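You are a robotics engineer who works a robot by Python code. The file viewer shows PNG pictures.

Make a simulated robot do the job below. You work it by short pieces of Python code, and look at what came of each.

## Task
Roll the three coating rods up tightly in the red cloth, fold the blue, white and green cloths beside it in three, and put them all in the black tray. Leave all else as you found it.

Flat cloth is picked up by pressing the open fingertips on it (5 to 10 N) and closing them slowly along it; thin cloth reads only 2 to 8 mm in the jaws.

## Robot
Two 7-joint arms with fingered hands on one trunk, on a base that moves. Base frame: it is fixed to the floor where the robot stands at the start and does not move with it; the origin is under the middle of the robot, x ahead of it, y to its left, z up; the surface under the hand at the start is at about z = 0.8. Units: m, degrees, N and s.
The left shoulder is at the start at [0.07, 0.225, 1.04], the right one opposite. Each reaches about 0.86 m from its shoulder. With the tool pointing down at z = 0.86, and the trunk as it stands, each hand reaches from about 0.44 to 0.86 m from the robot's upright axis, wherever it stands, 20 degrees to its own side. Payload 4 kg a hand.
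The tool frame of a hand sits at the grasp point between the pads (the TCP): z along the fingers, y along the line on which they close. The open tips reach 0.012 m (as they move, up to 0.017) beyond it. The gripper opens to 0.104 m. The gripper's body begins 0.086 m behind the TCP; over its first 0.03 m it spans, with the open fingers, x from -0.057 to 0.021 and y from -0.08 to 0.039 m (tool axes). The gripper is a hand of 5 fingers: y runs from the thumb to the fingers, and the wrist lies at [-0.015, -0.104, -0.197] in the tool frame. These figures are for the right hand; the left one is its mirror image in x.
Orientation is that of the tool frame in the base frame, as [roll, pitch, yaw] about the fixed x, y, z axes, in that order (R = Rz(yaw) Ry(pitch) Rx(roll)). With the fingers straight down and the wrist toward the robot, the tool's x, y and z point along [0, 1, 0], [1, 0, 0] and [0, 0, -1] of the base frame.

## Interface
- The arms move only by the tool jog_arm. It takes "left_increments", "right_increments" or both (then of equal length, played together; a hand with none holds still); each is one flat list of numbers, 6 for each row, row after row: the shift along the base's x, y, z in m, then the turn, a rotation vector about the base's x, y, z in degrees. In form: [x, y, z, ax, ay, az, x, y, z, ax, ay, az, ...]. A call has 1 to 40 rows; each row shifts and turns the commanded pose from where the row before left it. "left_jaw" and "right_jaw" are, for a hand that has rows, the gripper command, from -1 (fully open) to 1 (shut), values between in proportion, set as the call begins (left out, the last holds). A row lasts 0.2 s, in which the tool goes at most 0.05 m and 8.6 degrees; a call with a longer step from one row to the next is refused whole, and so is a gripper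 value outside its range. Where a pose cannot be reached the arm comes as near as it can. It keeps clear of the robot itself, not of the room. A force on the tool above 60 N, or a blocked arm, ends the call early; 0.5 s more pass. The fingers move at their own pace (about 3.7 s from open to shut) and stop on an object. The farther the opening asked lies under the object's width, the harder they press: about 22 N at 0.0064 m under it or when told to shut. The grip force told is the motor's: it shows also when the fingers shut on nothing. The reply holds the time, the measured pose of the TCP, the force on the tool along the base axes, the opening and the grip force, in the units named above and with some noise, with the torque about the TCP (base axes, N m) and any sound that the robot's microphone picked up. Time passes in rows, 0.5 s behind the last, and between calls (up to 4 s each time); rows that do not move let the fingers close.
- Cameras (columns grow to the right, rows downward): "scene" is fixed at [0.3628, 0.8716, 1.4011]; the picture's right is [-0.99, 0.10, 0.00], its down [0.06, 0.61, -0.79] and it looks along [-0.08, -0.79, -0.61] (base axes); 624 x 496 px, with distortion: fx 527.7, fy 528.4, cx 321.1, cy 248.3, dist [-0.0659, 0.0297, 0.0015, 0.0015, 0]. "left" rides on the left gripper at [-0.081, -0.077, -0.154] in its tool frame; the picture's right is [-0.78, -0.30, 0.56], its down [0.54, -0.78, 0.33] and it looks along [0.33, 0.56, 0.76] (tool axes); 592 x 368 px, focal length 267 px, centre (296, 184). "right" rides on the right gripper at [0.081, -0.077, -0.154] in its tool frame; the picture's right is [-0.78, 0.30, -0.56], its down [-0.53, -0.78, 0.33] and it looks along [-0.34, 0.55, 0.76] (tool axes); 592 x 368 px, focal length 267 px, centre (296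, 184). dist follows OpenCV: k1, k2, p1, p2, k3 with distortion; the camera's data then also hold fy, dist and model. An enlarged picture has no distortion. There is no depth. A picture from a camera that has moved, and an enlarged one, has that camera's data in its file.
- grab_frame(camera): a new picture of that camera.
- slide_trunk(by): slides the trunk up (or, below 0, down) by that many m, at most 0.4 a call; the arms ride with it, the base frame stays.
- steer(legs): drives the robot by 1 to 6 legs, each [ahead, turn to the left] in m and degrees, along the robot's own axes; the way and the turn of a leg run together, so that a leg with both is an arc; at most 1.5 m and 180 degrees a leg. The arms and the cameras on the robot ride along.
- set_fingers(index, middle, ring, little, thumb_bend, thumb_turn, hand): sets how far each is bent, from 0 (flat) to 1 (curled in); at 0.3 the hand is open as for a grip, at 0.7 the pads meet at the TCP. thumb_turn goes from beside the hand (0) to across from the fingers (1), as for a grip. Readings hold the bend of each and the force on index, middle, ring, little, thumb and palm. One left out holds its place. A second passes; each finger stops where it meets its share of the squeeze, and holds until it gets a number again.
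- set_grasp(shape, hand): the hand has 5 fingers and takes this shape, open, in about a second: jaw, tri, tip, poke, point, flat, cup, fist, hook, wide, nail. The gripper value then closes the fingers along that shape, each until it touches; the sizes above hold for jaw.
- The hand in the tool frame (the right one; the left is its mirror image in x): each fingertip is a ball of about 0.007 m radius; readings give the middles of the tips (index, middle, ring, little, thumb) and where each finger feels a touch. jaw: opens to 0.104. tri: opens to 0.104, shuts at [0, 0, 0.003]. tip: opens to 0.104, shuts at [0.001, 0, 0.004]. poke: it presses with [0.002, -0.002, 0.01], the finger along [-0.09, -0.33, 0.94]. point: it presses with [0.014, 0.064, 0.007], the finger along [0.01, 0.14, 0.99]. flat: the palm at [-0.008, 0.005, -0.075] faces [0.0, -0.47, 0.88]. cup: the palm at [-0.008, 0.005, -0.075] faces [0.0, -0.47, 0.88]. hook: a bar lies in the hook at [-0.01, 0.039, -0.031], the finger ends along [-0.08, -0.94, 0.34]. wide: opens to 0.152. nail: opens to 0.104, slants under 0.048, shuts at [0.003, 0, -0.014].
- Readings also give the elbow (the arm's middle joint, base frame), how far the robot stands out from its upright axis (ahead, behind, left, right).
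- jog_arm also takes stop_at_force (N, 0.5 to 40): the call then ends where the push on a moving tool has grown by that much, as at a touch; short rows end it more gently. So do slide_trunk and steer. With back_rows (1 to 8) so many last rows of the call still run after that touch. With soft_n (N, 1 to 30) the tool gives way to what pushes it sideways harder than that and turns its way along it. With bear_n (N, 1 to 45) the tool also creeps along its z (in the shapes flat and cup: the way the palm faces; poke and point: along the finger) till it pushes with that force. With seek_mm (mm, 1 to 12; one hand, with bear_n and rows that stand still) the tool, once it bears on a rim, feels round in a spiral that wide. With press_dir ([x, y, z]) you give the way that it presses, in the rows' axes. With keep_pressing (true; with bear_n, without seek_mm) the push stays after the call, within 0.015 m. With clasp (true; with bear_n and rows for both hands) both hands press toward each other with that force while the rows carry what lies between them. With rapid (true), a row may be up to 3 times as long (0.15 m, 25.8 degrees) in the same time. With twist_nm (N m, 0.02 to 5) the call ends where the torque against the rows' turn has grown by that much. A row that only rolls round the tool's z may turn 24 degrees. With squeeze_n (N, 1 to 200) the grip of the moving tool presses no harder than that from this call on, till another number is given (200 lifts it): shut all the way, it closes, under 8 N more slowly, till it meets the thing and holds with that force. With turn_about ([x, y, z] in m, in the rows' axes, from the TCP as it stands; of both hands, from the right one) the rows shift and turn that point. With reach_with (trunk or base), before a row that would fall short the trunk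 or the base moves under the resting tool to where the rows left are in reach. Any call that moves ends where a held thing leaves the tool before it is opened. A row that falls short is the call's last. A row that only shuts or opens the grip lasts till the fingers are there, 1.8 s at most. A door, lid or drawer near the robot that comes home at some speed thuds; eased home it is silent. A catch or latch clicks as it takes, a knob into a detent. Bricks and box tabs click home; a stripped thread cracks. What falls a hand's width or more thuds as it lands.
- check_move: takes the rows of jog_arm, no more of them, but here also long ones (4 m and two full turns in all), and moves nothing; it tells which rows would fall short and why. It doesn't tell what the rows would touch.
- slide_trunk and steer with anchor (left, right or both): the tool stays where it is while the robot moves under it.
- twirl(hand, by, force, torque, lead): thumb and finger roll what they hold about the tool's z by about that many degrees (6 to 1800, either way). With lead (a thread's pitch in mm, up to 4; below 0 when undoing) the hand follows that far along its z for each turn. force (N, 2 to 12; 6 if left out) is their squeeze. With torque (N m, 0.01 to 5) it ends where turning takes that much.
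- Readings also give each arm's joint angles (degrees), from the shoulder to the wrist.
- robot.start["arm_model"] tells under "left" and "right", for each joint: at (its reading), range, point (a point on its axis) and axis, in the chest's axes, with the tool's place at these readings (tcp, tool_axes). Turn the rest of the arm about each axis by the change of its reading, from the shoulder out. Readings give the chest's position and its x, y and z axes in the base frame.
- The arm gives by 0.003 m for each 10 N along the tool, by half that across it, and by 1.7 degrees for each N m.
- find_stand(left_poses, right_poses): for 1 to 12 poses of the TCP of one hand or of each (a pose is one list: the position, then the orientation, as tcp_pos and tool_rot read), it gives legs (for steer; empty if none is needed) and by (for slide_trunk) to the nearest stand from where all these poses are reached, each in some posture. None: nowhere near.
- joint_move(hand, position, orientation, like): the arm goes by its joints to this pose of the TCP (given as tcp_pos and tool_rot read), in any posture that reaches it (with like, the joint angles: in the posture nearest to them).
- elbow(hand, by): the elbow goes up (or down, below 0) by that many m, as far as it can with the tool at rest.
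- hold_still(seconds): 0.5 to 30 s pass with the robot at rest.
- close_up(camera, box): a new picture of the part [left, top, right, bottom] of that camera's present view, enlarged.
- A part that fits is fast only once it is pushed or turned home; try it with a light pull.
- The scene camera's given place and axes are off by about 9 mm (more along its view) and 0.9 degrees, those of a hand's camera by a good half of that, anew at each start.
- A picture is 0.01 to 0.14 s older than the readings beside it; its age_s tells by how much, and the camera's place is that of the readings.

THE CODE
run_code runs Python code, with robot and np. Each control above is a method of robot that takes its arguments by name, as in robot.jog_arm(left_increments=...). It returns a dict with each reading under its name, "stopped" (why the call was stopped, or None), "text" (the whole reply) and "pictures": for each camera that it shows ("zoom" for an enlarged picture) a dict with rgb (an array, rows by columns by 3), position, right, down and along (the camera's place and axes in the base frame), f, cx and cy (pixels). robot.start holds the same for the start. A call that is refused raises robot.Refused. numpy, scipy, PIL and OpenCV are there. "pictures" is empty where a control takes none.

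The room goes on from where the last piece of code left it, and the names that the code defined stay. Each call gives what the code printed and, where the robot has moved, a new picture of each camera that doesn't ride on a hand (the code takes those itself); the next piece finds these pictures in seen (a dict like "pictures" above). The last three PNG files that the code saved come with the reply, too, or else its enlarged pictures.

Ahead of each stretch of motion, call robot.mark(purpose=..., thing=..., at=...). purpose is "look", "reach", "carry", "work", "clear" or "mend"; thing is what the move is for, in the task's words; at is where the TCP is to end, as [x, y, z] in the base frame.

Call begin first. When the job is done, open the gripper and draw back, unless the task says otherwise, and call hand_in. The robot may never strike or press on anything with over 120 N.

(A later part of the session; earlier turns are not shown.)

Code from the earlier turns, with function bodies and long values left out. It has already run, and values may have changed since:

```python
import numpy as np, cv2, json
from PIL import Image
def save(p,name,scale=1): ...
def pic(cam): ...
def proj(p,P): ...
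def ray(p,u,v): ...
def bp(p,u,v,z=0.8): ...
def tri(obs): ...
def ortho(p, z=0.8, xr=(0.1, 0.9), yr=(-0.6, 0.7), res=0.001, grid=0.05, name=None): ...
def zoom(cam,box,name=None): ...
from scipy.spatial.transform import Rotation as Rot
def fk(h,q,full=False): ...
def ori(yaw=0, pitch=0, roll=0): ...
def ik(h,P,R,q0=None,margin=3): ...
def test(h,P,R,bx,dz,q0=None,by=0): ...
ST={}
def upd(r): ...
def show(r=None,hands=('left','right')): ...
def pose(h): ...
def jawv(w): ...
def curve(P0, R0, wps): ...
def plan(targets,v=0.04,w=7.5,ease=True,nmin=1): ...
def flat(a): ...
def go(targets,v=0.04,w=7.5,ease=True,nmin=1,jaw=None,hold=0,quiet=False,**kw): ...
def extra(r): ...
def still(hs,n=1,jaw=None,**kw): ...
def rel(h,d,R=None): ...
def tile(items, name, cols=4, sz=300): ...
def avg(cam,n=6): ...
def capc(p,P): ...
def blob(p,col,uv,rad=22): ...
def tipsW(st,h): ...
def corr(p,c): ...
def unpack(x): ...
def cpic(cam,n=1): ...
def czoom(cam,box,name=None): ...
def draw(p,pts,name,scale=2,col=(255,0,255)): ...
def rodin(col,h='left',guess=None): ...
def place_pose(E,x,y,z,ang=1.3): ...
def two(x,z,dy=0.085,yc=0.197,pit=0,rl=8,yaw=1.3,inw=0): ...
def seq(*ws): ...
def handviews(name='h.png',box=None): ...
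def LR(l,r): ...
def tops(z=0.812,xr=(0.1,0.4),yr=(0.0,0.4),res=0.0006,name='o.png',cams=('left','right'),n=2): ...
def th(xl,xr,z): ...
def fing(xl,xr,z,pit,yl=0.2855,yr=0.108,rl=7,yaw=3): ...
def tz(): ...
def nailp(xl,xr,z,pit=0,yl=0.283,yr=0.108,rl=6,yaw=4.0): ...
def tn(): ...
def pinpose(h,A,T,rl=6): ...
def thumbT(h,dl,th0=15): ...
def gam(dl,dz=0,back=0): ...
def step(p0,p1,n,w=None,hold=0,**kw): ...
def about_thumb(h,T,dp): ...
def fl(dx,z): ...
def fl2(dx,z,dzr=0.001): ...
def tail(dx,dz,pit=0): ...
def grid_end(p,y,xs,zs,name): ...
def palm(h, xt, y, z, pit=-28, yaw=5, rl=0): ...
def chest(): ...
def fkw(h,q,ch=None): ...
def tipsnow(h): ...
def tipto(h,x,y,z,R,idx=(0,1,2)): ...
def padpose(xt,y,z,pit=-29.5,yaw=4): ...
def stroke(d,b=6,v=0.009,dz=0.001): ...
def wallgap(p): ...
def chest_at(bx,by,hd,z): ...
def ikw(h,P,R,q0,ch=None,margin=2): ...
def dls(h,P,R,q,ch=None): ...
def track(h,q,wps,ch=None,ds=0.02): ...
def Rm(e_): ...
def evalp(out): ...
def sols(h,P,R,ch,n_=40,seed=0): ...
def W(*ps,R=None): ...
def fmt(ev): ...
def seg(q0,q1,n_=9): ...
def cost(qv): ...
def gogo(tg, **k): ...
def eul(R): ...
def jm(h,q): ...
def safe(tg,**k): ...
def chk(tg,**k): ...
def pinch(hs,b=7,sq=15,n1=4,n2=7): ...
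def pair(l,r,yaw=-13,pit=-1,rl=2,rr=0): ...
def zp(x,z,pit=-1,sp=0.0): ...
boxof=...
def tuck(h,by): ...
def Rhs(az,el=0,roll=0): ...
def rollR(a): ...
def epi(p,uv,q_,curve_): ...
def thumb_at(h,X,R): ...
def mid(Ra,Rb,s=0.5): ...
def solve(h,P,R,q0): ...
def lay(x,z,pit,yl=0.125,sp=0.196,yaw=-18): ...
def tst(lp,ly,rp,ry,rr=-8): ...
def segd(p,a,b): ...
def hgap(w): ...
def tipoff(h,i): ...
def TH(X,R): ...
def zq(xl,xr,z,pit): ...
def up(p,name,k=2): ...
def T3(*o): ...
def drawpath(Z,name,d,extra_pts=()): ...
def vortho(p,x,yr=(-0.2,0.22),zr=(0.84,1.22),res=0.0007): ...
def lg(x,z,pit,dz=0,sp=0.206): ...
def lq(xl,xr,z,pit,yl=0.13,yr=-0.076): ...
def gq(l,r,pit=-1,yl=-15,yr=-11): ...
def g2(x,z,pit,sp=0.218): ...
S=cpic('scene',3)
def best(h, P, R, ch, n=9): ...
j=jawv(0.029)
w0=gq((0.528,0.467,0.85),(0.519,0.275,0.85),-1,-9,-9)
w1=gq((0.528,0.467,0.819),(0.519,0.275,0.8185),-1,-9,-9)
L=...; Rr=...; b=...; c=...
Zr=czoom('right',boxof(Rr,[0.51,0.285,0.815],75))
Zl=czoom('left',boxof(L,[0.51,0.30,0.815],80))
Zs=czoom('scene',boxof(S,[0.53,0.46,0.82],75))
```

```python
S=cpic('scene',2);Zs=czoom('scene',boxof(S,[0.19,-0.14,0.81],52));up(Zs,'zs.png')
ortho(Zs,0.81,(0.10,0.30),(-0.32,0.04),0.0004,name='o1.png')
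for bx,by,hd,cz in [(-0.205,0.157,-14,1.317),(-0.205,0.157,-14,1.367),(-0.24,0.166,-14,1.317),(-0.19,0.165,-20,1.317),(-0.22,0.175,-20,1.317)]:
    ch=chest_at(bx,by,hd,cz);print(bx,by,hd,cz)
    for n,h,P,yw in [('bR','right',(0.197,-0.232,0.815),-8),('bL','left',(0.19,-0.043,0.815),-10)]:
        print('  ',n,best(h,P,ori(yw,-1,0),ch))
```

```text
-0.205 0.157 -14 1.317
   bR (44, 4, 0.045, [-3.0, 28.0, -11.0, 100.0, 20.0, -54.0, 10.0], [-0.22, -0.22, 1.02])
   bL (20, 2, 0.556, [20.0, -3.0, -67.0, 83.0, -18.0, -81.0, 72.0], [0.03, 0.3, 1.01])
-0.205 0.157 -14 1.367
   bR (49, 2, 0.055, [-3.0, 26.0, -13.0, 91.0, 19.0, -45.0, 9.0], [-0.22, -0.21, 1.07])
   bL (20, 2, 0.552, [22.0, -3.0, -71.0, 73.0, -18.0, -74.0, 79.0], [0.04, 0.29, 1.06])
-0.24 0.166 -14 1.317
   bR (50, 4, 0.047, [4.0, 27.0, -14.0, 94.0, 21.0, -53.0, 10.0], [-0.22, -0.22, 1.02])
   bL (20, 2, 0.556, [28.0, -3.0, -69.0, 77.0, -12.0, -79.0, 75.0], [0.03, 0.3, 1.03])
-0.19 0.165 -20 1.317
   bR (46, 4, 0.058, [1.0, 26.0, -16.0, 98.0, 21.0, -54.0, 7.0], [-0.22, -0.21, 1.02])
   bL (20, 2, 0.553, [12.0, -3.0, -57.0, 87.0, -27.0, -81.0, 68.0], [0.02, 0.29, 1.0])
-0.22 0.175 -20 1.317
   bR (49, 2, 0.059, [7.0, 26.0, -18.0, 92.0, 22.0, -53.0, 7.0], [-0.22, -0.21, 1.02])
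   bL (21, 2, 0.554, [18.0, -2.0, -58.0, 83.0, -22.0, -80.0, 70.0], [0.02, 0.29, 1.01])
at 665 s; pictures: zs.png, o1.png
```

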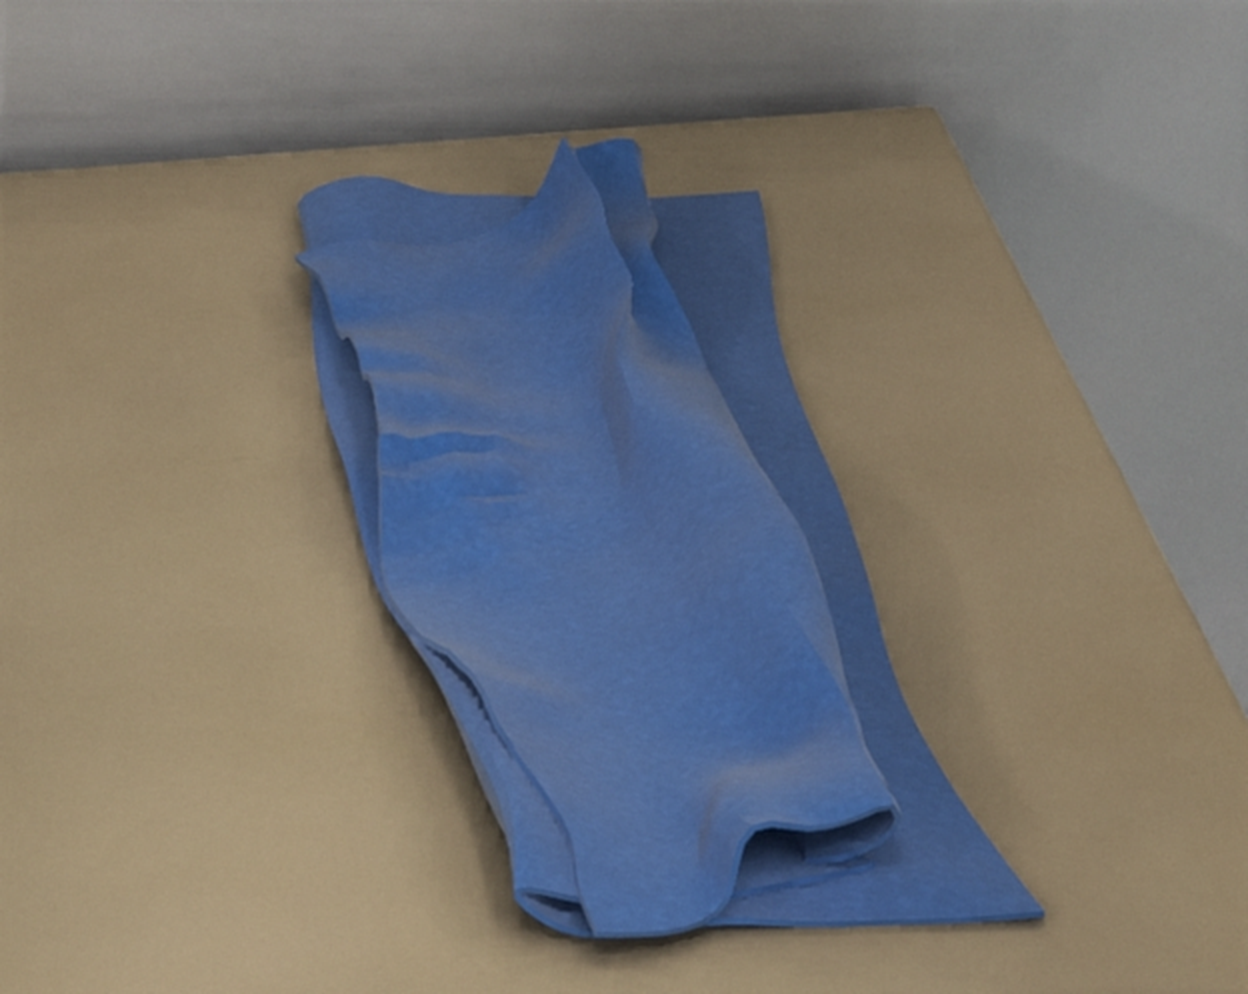

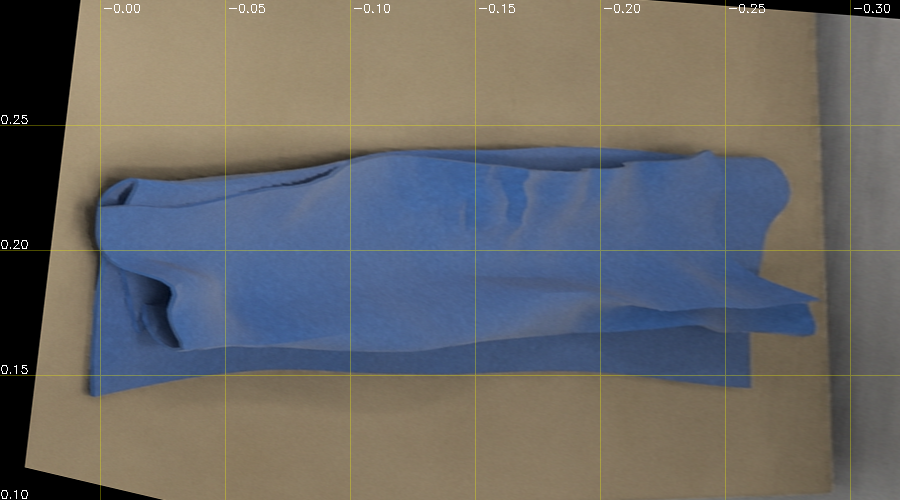

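```python
robot.mark(purpose='reach',thing='blue cloth (folded)',at=[0.193,-0.043,0.82])
tg=seq(gq((0.495,0.44,0.925),(0.505,0.25,0.925),-3,2,4),gq((0.39,0.34,0.93),(0.455,0.16,0.93),-3,18,21))
print([hgap({h:tg[h][i] for h in tg}) for i in range(2)])
if safe(tg,v=0.025):
    gogo(tg,v=0.025,jaw={'right':jawv(0.048),'left':jawv(0.048)})
    print(ST['right_elbow'])
    tuck('right',-0.16)
    e_=np.array(ST['right_elbow'])[:2]-np.array(ST['robot x, y, heading'][:2]);print('elbow radius',np.linalg.norm(e_),'after turn',Rot.from_euler('z',-28,degrees=True).apply([*e_,0])[:2]+ST['robot x, y, heading'][:2])
```

```text
[array([0.005, 0.075, 0.074]), array([0.007, 0.077, 0.077])]
left er 0.000 mg 28 j4 wall 0.587 ez 1.07 ey 0.55..0.59 [ 27.  32. -54. 116.   6. -85.  66.]
right er 0.000 mg 28 j2 wall 0.051 ez 1.14 ey -0.20..-0.03 [ 57.  34. -86. 108.  21. -69.  73.]
every row is in reach
t 667.7 stopped None base [-0.073, 0.1246, 10.8] chest z 1.3173
  left [0.3898, 0.3402, 0.9303] [176.6, 2.0, 108.3] F [0.3, 1.1, 1.1] w 0.0484 g 0.1 ff [0.1, 0.0, 0.1, 0.0, 0.1, 0.0] q [26.7, 32.1, -53.9, 116.0, 4.9, -84.8, 65.9]
  right [0.4551, 0.1604, 0.9301] [176.8, 0.2, 110.9] F [0.4, 0.2, 0.1] w 0.0484 g 0.1 ff [0.1, 0.0, 0.0, 0.0, 0.0, 0.0] q [57.4, 34.1, -86.9, 107.7, 20.9, -69.0, 74.0]
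[0.31, -0.199, 1.165]
right elbow [0.157, -0.107, 1.007] [16.1, 10.3, -32.2, 107.7, 1.1, -78.8, 25.4]
elbow radius 0.32640245097118986 after turn [ 0.02134833 -0.18786912]
at 669 s; pictures: scene
```

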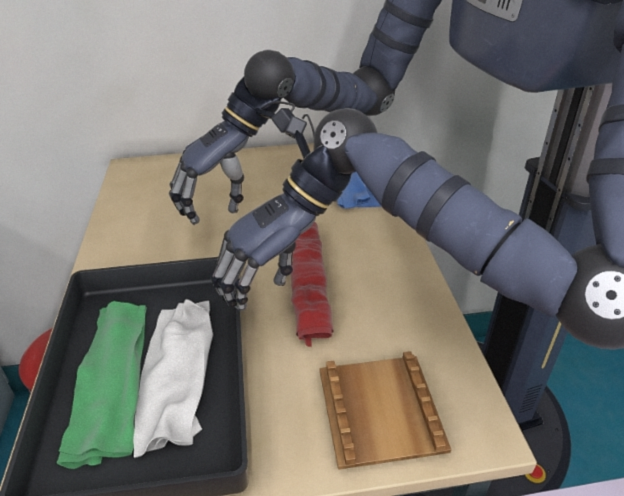

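```python
r=upd(robot.steer(legs=[[0,-28],[-0.14,0]]));show();extra(r);print(ST['right_elbow'])
ws=[gq((0.194,-0.038,0.87),(0.201,-0.228,0.87),-2,-12,-9)]
print(hgap(ws[0]));print(safe(seq(*ws),v=0.02))
Zs=czoom('scene',[0,250,280,496]);up(Zs,'zs.png')
```

```text
t 672.6 stopped None base [-0.2004, 0.1651, -16.8] chest z 1.3162
  left [0.3023, 0.1429, 0.931] [176.5, 2.0, 80.1] F [0.5, 0.4, 0.7] w 0.0484 g 0.1 ff [0.1, 0.0, 0.0, 0.0, 0.0, 0.0] q [26.8, 32.3, -53.7, 116.1, 5.3, -84.5, 65.5]
  right [0.2764, -0.0462, 0.9308] [176.6, 0.2, 83.2] F [0.4, -0.7, -0.9] w 0.0482 g 0.1 ff [0.1, 0.0, 0.1, 0.1, 0.0, 0.1] q [16.1, 10.5, -32.4, 107.8, 1.0, -78.8, 25.6]
[-0.111, -0.146, 1.007]
[0.021 0.068 0.073]
left er 0.000 mg 25 j2 wall 0.275 ez 1.02 ey 0.31..0.46 [ 26.   2. -69.  94. -12. -89.  74.]
right er 0.000 mg 34 j4 wall 0.025 ez 1.01 ey -0.24..-0.16 [  3.  33. -16. 106.  22. -60.  17.]
every row is in reach
True
at 673 s; pictures: scene, zs.png
```

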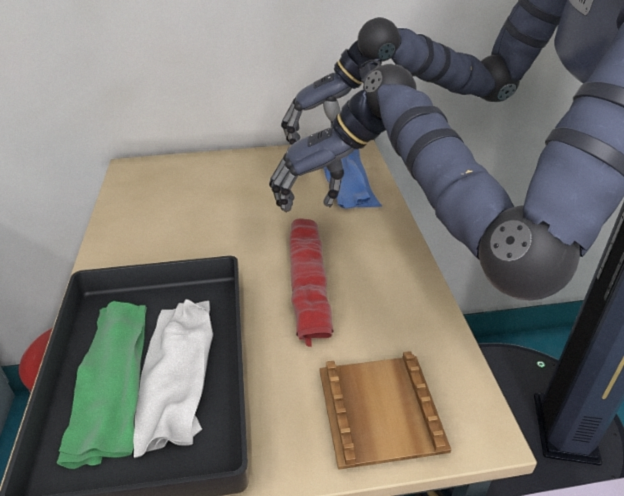

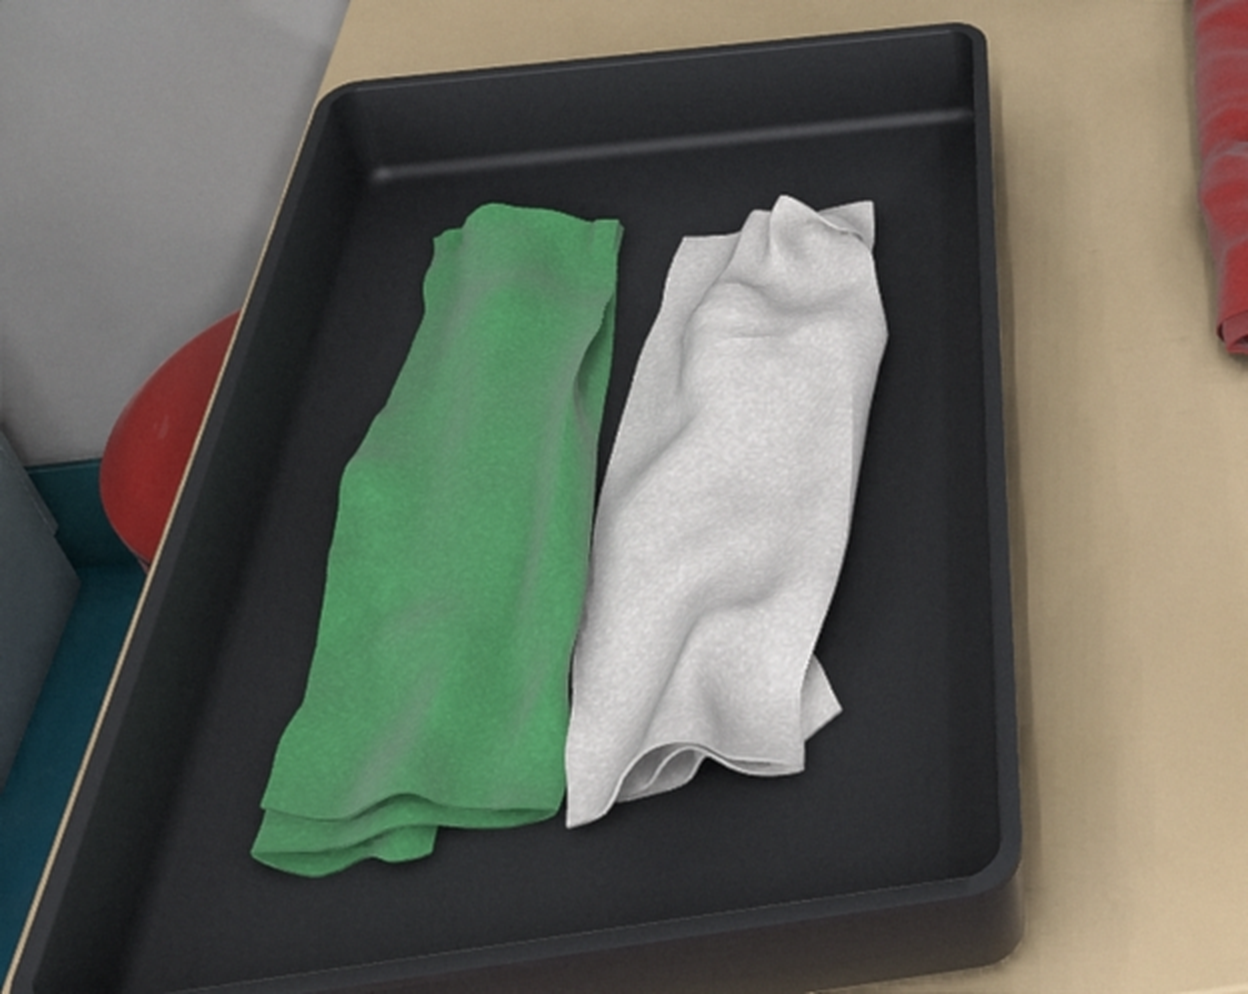

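```python
show()
S=cpic('scene')
ortho(S,0.81,(0.05,0.75),(-0.35,0.6),0.0009,name='o.png')
up(S,'s.png')
L,Rr=handviews('h.png')
```

```text
t 672.6 stopped None base [-0.2004, 0.1651, -16.8] chest z 1.3162
  left [0.3023, 0.1429, 0.931] [176.5, 2.0, 80.1] F [0.5, 0.4, 0.7] w 0.0484 g 0.1 ff [0.1, 0.0, 0.0, 0.0, 0.0, 0.0] q [26.8, 32.3, -53.7, 116.1, 5.3, -84.5, 65.5]
  right [0.2764, -0.0462, 0.9308] [176.6, 0.2, 83.2] F [0.4, -0.7, -0.9] w 0.0482 g 0.1 ff [0.1, 0.0, 0.1, 0.1, 0.0, 0.1] q [16.1, 10.5, -32.4, 107.8, 1.0, -78.8, 25.6]
at 673 s; pictures: o.png, s.png, h.png
```

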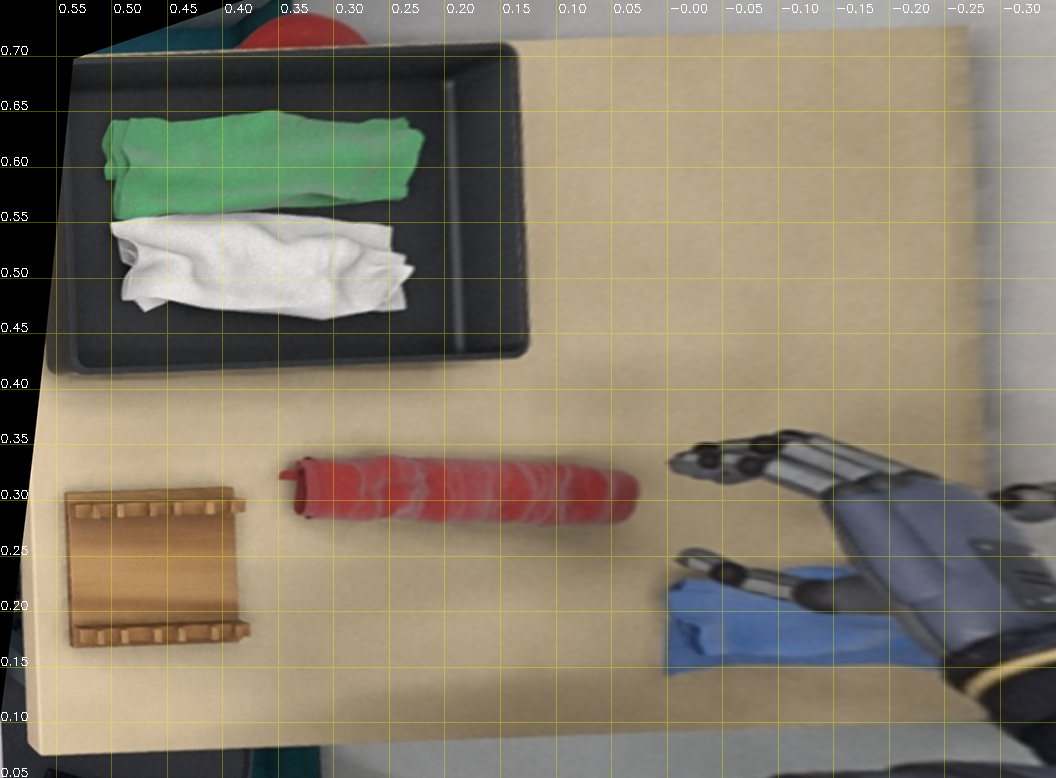

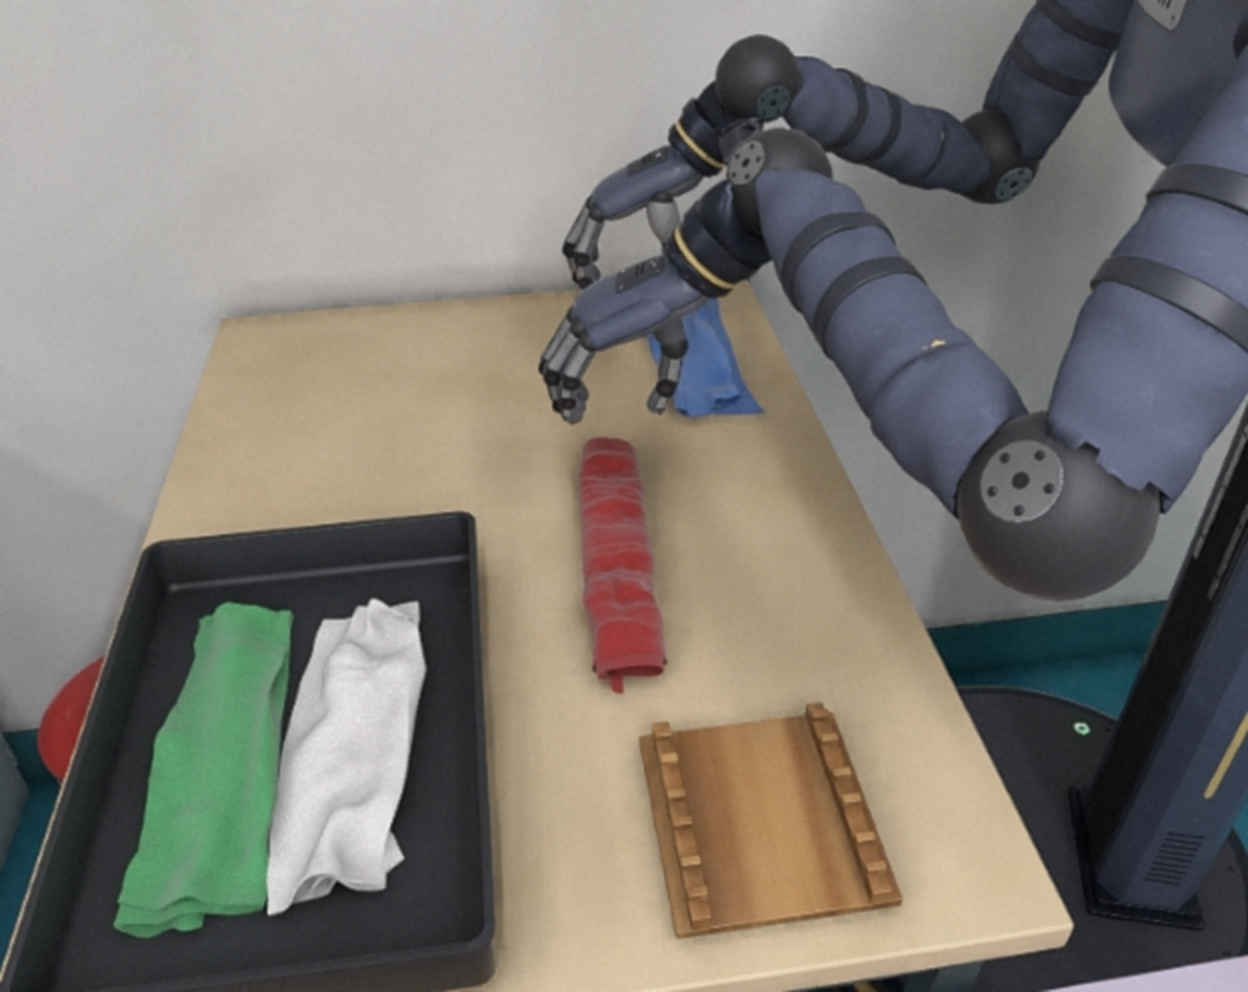

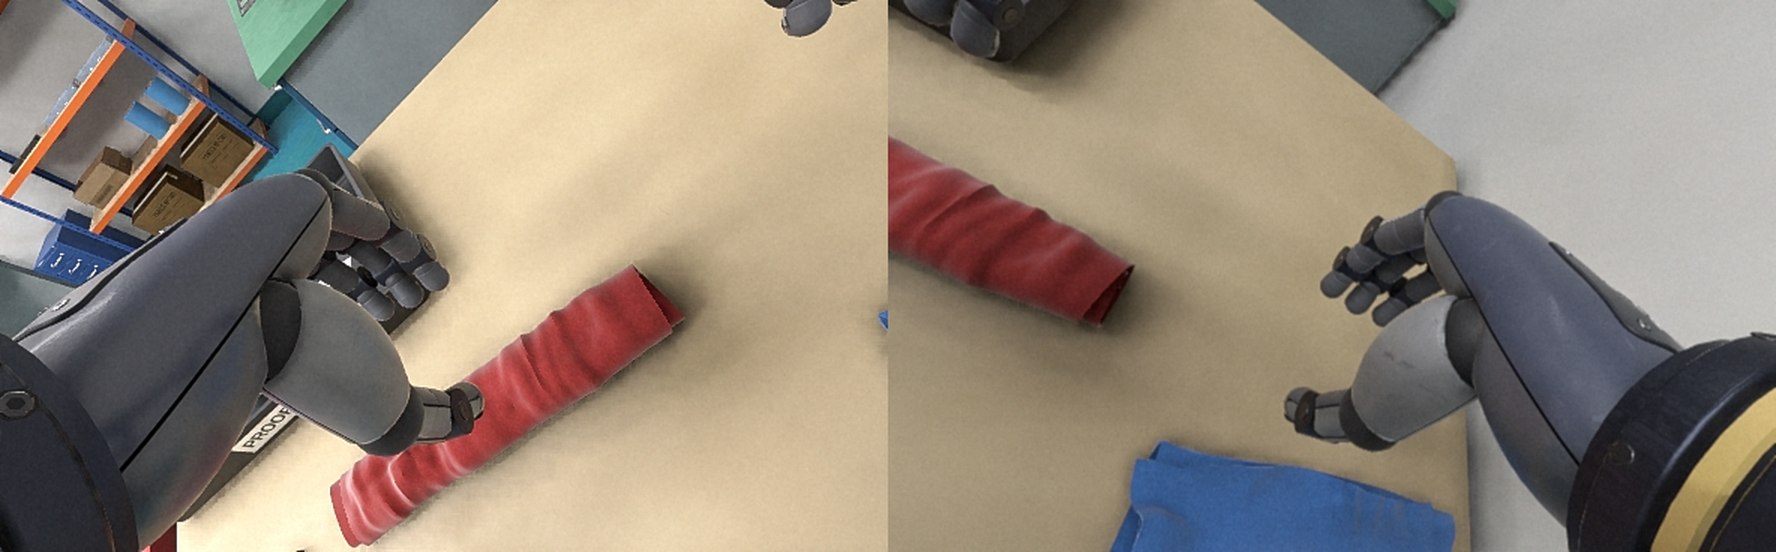

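```python
ws=[gq((0.194,-0.038,0.87),(0.201,-0.228,0.87),-2,-12,-9)]
tg=seq(*ws)
ok=safe(tg);print(ok,hgap(ws[0]))
if ok:
    robot.mark(purpose='reach',thing='blue cloth',at=[0.193,-0.043,0.818])
    gogo(tg,v=0.035)
    print(ST['right_elbow'],ST['left_elbow'])
    L,Rr=handviews('h.png')
    S=cpic('scene');ortho(S,0.81,(0.08,0.35),(-0.32,0.1),0.0005,name='o.png')
```

```text
left er 0.000 mg 25 j2 wall 0.275 ez 1.02 ey 0.31..0.46 [ 26.   2. -69.  94. -12. -89.  74.]
right er 0.000 mg 34 j4 wall 0.025 ez 1.01 ey -0.24..-0.16 [  3.  33. -16. 106.  22. -60.  17.]
every row is in reach
True [0.021 0.068 0.073]
t 674.7 stopped None base [-0.2004, 0.1651, -16.8] chest z 1.3164
  left [0.1946, -0.0385, 0.8689] [177.8, 2.0, 77.9] F [1.1, -0.1, -0.6] w 0.0484 g 0.2 ff [0.0, 0.1, 0.1, 0.0, 0.0, 0.1] q [26.1, 2.1, -69.3, 93.7, -12.1, -88.4, 74.4]
  right [0.2019, -0.2286, 0.8692] [178.1, 0.2, 81.2] F [-0.4, 0.0, 1.0] w 0.0482 g 0.1 ff [0.1, 0.0, 0.1, 0.0, 0.0, 0.0] q [2.5, 33.0, -15.8, 106.4, 22.4, -60.1, 16.2]
[-0.219, -0.244, 1.038] [0.074, 0.314, 1.023]
at 675 s; pictures: scene, h.png, o.png
```

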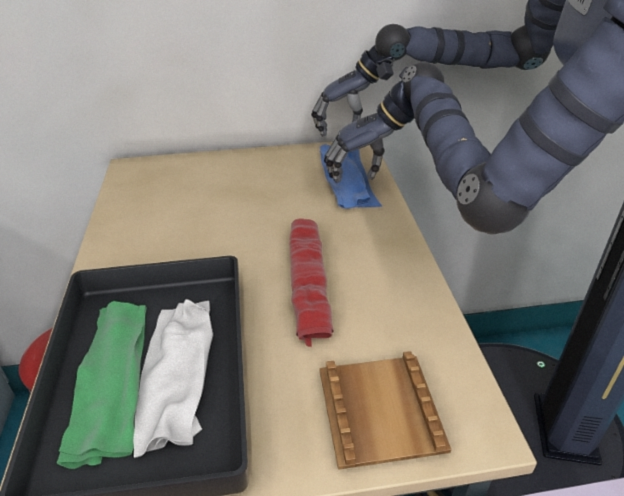

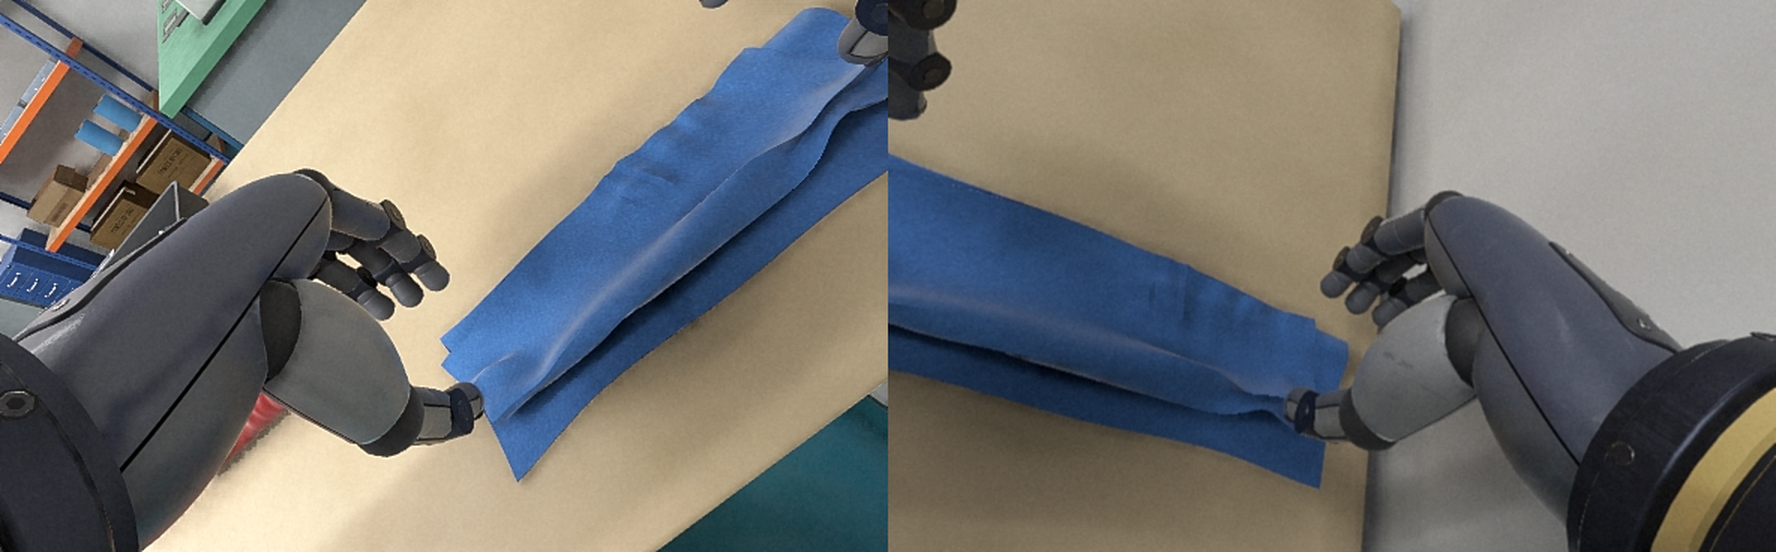

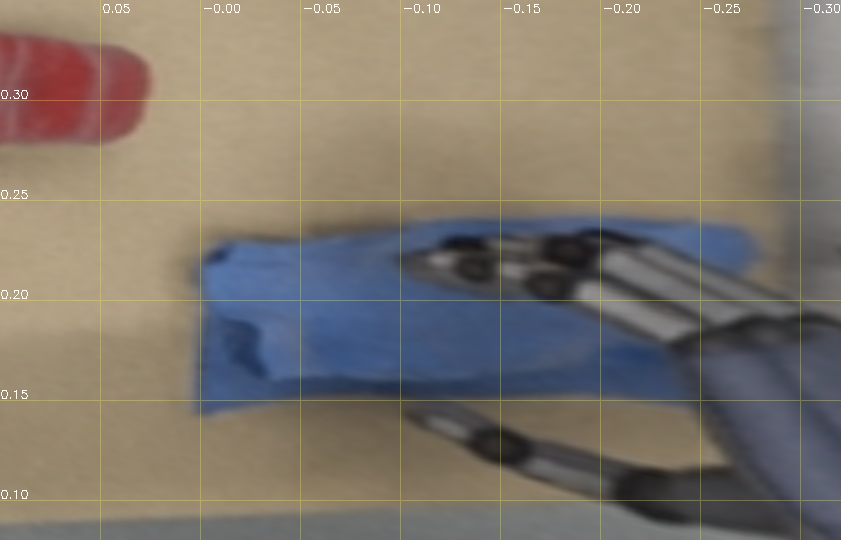

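```python
def markpts(im,pts,xr,yr,res,col=(255,0,0)):
    for p in pts:
        cv2.circle(im,(int((yr[1]-p[1])/res),int((xr[1]-p[0])/res)),int(0.007/res),col,1)
xr=(0.12,0.28);yr=(-0.31,0.03);res=0.0004
a=ortho(L,0.807,xr,yr,res,grid=0.02);b=ortho(Rr,0.807,xr,yr,res,grid=0.02)
tl=tipsW(ST,'left')+np.array([0.193,-0.043,0.818])-pose('left')[0]
tr=tipsW(ST,'right')+np.array([0.20,-0.232,0.818])-pose('right')[0]
print(tl.round(3),tr.round(3))
for im in (a,b):
    markpts(im,tl,xr,yr,res);markpts(im,tr,xr,yr,res)
Image.fromarray(np.vstack([a,b])).save('o.png')
```

```text
[[ 0.221 -0.055  0.814]
 [ 0.226 -0.039  0.816]
 [ 0.229 -0.023  0.818]
 [ 0.234 -0.008  0.83 ]
 [ 0.162 -0.036  0.815]] [[ 0.233 -0.231  0.815]
 [ 0.229 -0.248  0.815]
 [ 0.228 -0.263  0.818]
 [ 0.227 -0.278  0.831]
 [ 0.169 -0.227  0.815]]
at 675 s; pictures: o.png
```

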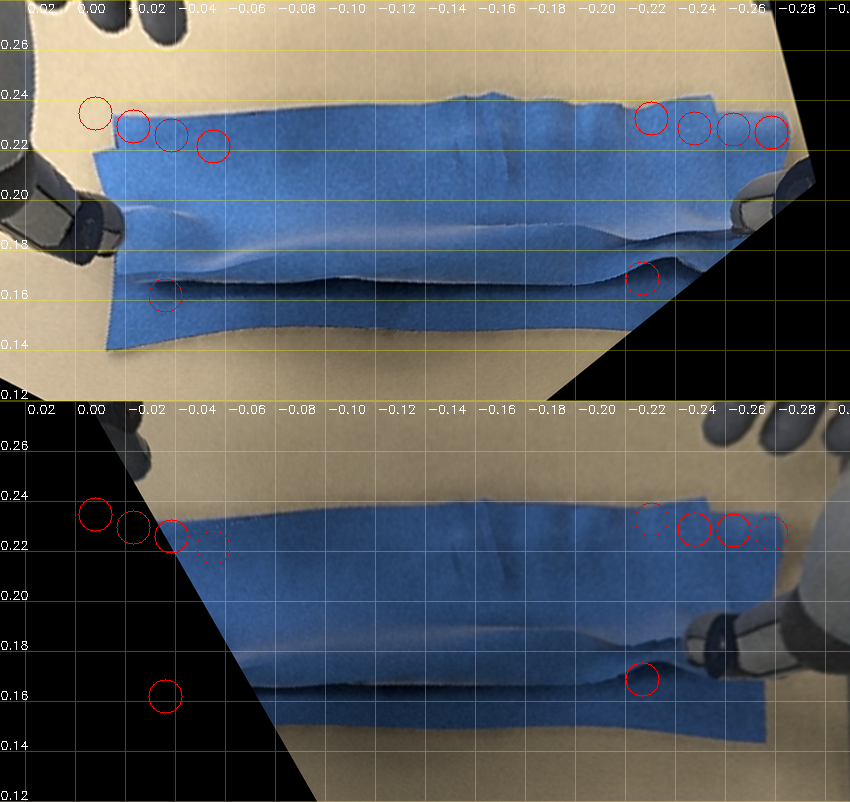

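```python
w=gq((0.193,-0.045,0.818),(0.1995,-0.230,0.818),-1,-12,-9)
tg=seq(w)
ok=safe(tg);print(ok,hgap(w))
if ok:
    robot.mark(purpose='reach',thing='blue cloth',at=[0.193,-0.045,0.818])
    gogo(tg,v=0.02)
    print(ST['right_elbow'])
    robot.mark(purpose='work',thing='blue cloth',at=[0.193,-0.045,0.812])
    pinch(['left','right'],b=9,sq=15,n1=4,n2=8)
    print(ST['right_elbow'])
    L,Rr=handviews('h.png')
```

```text
left er 0.000 mg 24 j2 wall 0.267 ez 1.02 ey 0.31..0.31 [ 25.   1. -70.  84. -13. -81.  77.]
right er 0.000 mg 40 j4 wall 0.029 ez 1.03 ey -0.24..-0.23 [  2.  31. -18.  98.  21. -53.  15.]
every row is in reach
True [0.017 0.072 0.068]
t 675.9 stopped None base [-0.2004, 0.1651, -16.8] chest z 1.3164
  left [0.1935, -0.0449, 0.8186] [179.0, 2.0, 78.0] F [1.0, 0.5, 1.4] w 0.0484 g 0.1 ff [0.0, 0.1, 0.0, 0.0, 0.0, 0.1] q [24.2, 0.7, -69.8, 84.5, -13.4, -80.6, 76.7]
  right [0.1996, -0.2296, 0.8178] [179.2, -0.3, 80.7] F [0.6, 0.0, 1.3] w 0.0482 g 0.1 ff [0.0, 0.0, 0.1, 0.0, 0.0, 0.1] q [1.7, 30.6, -17.4, 98.3, 21.0, -53.2, 14.7]
[-0.219, -0.231, 1.03]
t 677.0 stopped None base [-0.2004, 0.1651, -16.8] chest z 1.3167
  left [0.1934, -0.0452, 0.8144] [179.0, 2.2, 78.0] F [0.5, 1.0, 7.7] w 0.0484 g 0.1 ff [0.1, 0.1, 0.0, 0.0, 0.1, 0.0] q [24.0, 0.5, -69.7, 83.5, -13.6, -79.5, 77.0]
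  right [0.2002, -0.2299, 0.8135] [178.8, -0.2, 80.6] F [-0.7, -0.4, 9.7] w 0.0484 g 0.1 ff [0.0, 0.0, 0.1, 0.1, 0.0, 0.1] q [1.8, 30.2, -17.6, 97.2, 20.7, -52.0, 14.5]
left [0.8115 0.8111 0.8132 0.811 ]
right [0.8098 0.81   0.8133 0.8098]
t 681.0 stopped None base [-0.2004, 0.1651, -16.8] chest z 1.3165
  left [0.1933, -0.0457, 0.8154] [179.0, 2.4, 78.0] F [1.4, -1.4, 9.1] w 0.0036 g 15.2 ff [0.0, 0.1, 0.0, 0.0, 0.1, 0.1] q [24.0, 0.4, -69.6, 83.6, -13.5, -79.5, 76.9]
  right [0.2004, -0.2282, 0.8135] [178.9, -0.3, 80.6] F [0.8, 0.6, 9.2] w 0.0 g 15.2 ff [0.0, 0.0, 0.0, 0.0, 0.0, 0.0] q [1.8, 30.1, -17.6, 97.2, 20.6, -52.1, 14.6]
left [[0.198, -0.053, 0.812], [0.203, -0.038, 0.811], [0.201, -0.019, 0.813], [0.181, -0.044, 0.812]]
right [[0.202, -0.227, 0.81], [0.202, -0.24, 0.811], [0.196, -0.256, 0.812], [0.187, -0.227, 0.811]]
[-0.218, -0.229, 1.029]
at 681 s; pictures: scene, h.png
```

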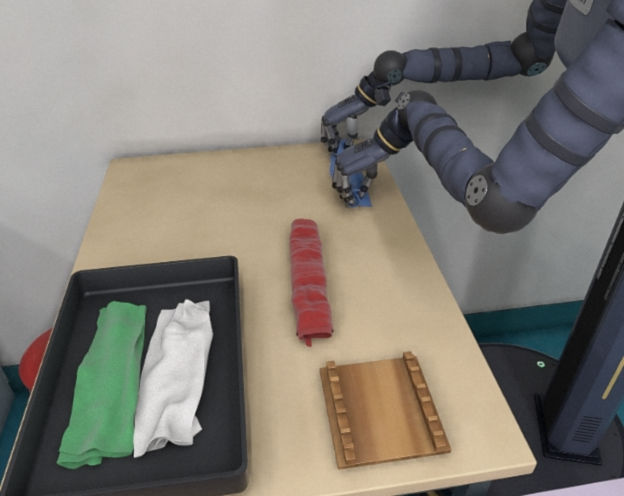

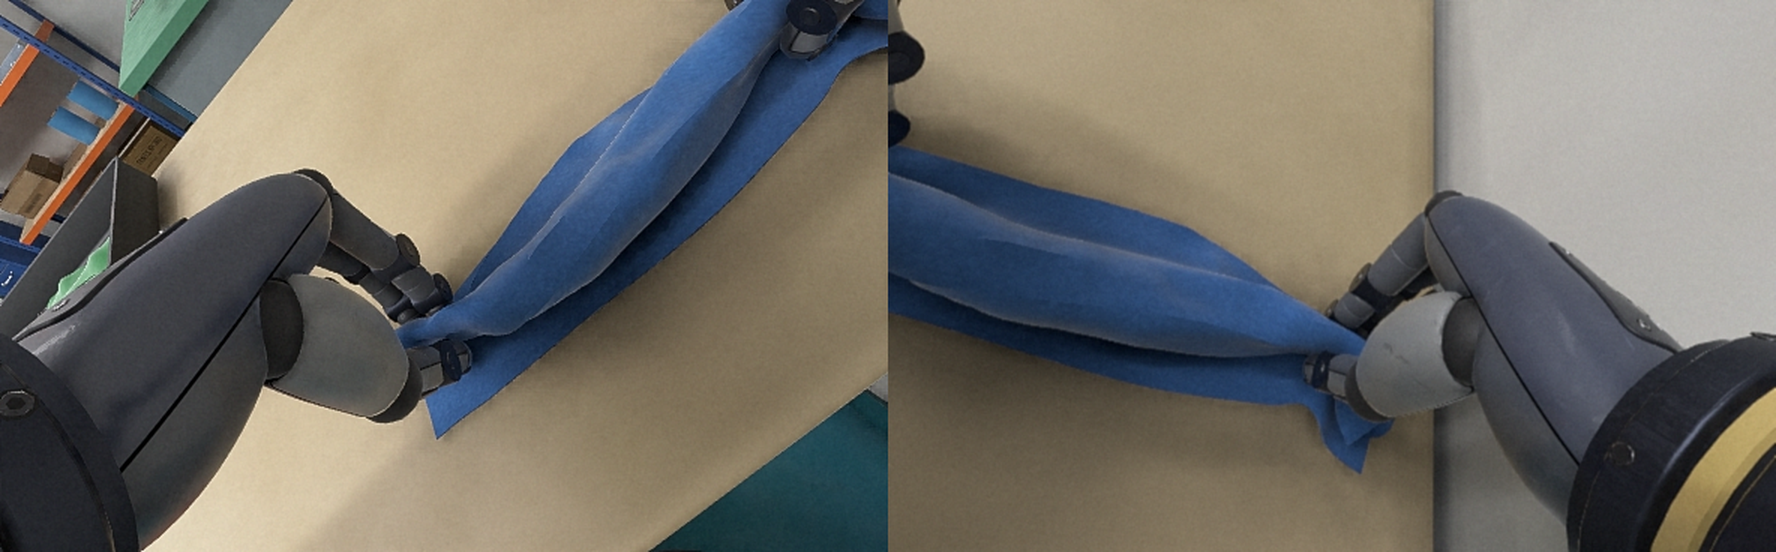

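```python
w=gq((0.198,-0.040,0.855),(0.205,-0.224,0.855),-1,-12,-9)
tg=seq(w)
ok=safe(tg);print(ok,hgap(w))
if ok:
    robot.mark(purpose='carry',thing='blue cloth',at=[0.515,0.462,0.83])
    go(tg,v=0.015)
    print(ST['right_elbow'])
    L,Rr=handviews('h.png')
    czoom('scene',[290,120,410,230],'z.png')
```

```text
left er 0.000 mg 24 j2 wall 0.269 ez 1.02 ey 0.31..0.31 [ 26.   1. -68.  90. -11. -86.  74.]
right er 0.000 mg 41 j4 wall 0.032 ez 1.03 ey -0.24..-0.23 [  3.  31. -17. 103.  22. -59.  16.]
every row is in reach
True [0.017 0.071 0.067]
t 682.3 stopped None base [-0.2004, 0.1651, -16.8] chest z 1.3164
  left [0.1981, -0.0393, 0.8504] [179.3, 1.8, 77.9] F [0.5, -1.0, -0.1] w 0.0031 g 14.9 ff [0.0, 0.1, 0.1, 0.1, 0.0, 0.0] q [24.9, 1.5, -67.7, 90.2, -11.8, -85.4, 73.2]
  right [0.204, -0.2257, 0.85] [179.1, 0.2, 81.2] F [0.2, 1.6, -2.5] w 0.0 g 15.2 ff [0.0, 0.0, 0.1, 0.1, 0.1, 0.1] q [3.1, 31.5, -17.0, 103.2, 21.3, -58.7, 15.6]
[-0.214, -0.238, 1.0341]
at 682 s; pictures: scene, h.png, z.png
```

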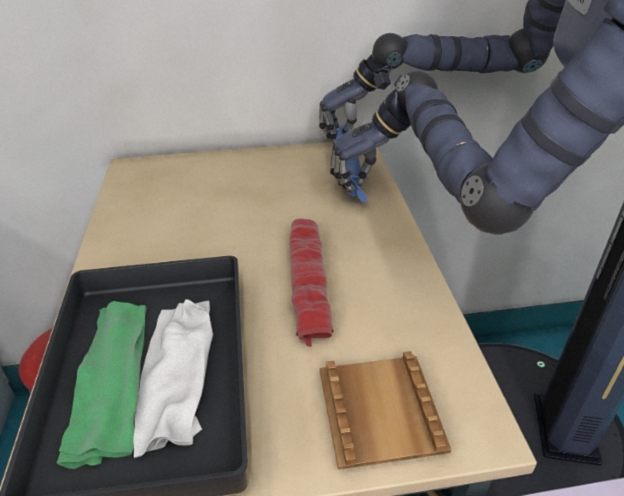

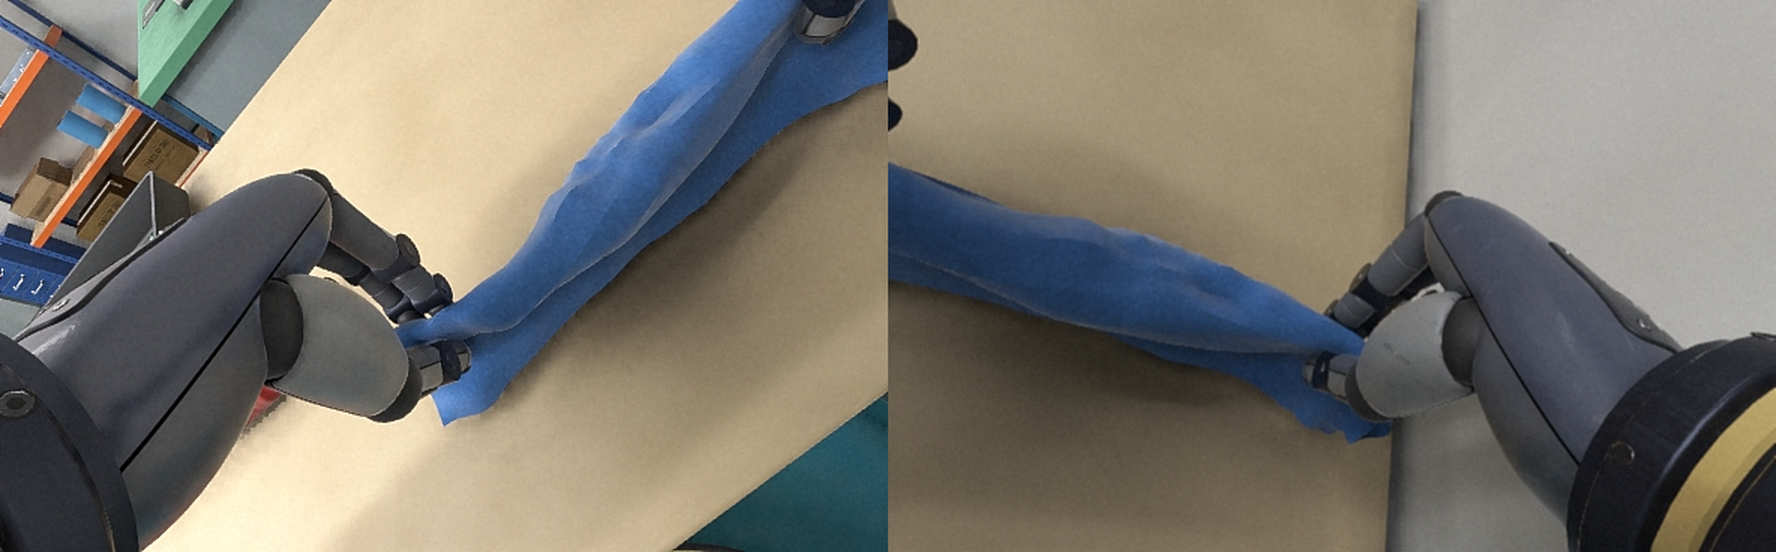

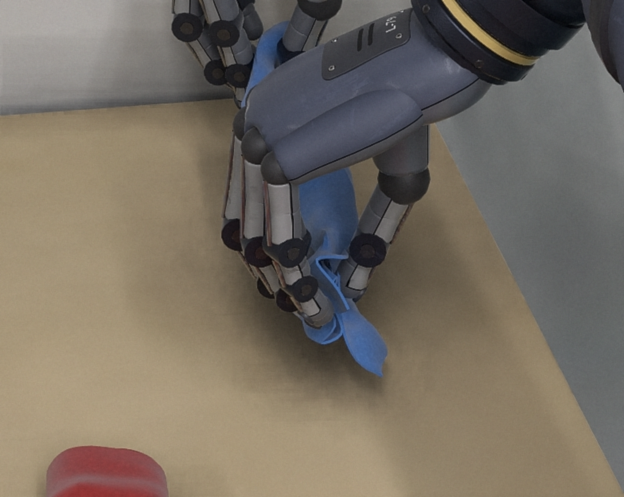

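```python
ch=chest_at(-0.08,0.159,11,1.316)
for z in (0.825,0.9):
    g=gq((0.513,0.468,z),(0.519,0.281,z),-1,-12,-9)
    for h in g: print(z,h,best(h,g[h][0],g[h][1],ch))
def rotpair(c,dyaw,z,sep=0.1865,yl=-12,yr=-9,base=1.8,pit=-1):
    a=np.radians(base+dyaw);u=np.array([-np.sin(a),np.cos(a)])
    l=np.array(c)+u*sep/2;r=np.array(c)-u*sep/2
    return gq((l[0],l[1],z),(r[0],r[1],z),pit,yl+dyaw,yr+dyaw)
ws=[rotpair((0.225,-0.09),-2,0.91),rotpair((0.30,0.03),-8,0.93)]
tg=seq(*ws)
ok=safe(tg);print(ok,[hgap(w) for w in ws])
```

```text
0.825 left (45, 2, 0.798, [33.0, 22.0, -35.0, 65.0, 41.0, -47.0, -6.0], [0.11, 0.54, 1.07])
0.825 right (19, 2, 0.282, [38.0, -4.0, -55.0, 57.0, -8.0, -72.0, 74.0], [0.24, 0.03, 1.07])
0.9 left (48, 2, 0.814, [34.0, 25.0, -32.0, 77.0, 40.0, -59.0, -1.0], [0.11, 0.56, 1.08])
0.9 right (20, 2, 0.279, [38.0, -3.0, -48.0, 70.0, -9.0, -83.0, 66.0], [0.24, 0.03, 1.07])
left er 0.000 mg 24 j6 wall 0.283 ez 1.02 ey 0.32..0.47 [ 29.  31. -52. 112.  13. -79.  54.]
right er 0.000 mg 31 j2 wall 0.035 ez 1.01 ey -0.23..-0.14 [ 19.   8. -32. 104.  -4. -83.  33.]
every row is in reach
True [array([0.018, 0.073, 0.07 ]), array([0.018, 0.073, 0.07 ])]
at 682 s; pictures: scene
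```

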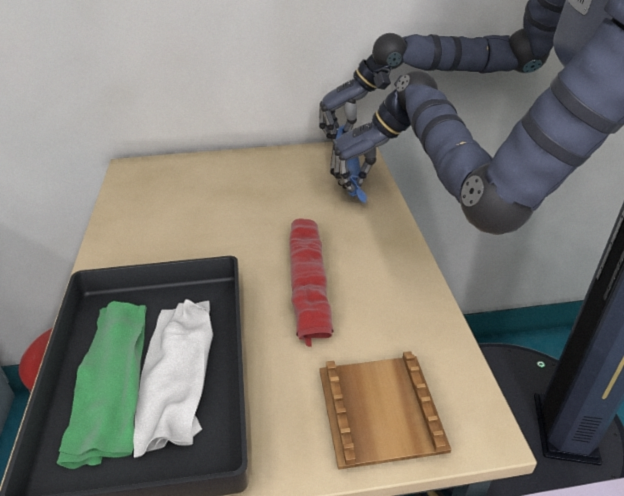

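```python
robot.mark(purpose='carry',thing='blue cloth',at=[0.513,0.468,0.83])
r=go(tg,v=0.03)
print(ST['right_elbow'])
if not r['stopped'] and ST['left_grasp_force']>10 and ST['right_grasp_force']>10:
    r=upd(robot.steer(legs=[[0.122,27.8]]));show();extra(r)
    print(ST['right_elbow'],ST['left_elbow'])
    L,Rr=handviews('h.png')
```

```text
t 684.7 stopped None base [-0.2004, 0.1651, -16.8] chest z 1.3161
  left [0.31, 0.1229, 0.9307] [178.9, 2.0, 70.4] F [0.0, -1.0, 0.6] w 0.0031 g 15.4 ff [0.0, 0.0, 0.0, 0.1, 0.0, 0.0] q [28.8, 31.0, -51.9, 112.6, 12.8, -79.4, 54.6]
  right [0.2902, -0.062, 0.9306] [179.0, 0.0, 72.9] F [-0.2, 0.8, 0.2] w 0.0 g 15.1 ff [0.1, 0.1, 0.1, 0.0, 0.0, 0.1] q [21.7, 11.8, -36.2, 103.7, -0.5, -83.9, 38.2]
[-0.085, -0.16, 1.02]
t 686.8 stopped None base [-0.0811, 0.1587, 10.2] chest z 1.3161
  left [0.393, 0.3541, 0.9295] [179.0, 2.1, 97.5] F [0.8, -1.8, -1.0] w 0.0004 g 15.3 ff [0.0, 0.0, 0.0, 0.0, 0.0, 0.0] q [28.7, 31.0, -51.9, 112.5, 12.7, -79.3, 54.6]
  right [0.4599, 0.1803, 0.9293] [179.2, 0.0, 100.0] F [-0.8, 2.2, 0.2] w 0.0 g 14.8 ff [0.1, 0.0, 0.0, 0.0, 0.0, 0.0] q [21.7, 11.8, -36.1, 103.6, -0.4, -83.7, 38.0]
[0.169, -0.078, 1.02] [0.065, 0.576, 1.067]
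at 687 s; pictures: scene, h.png
```

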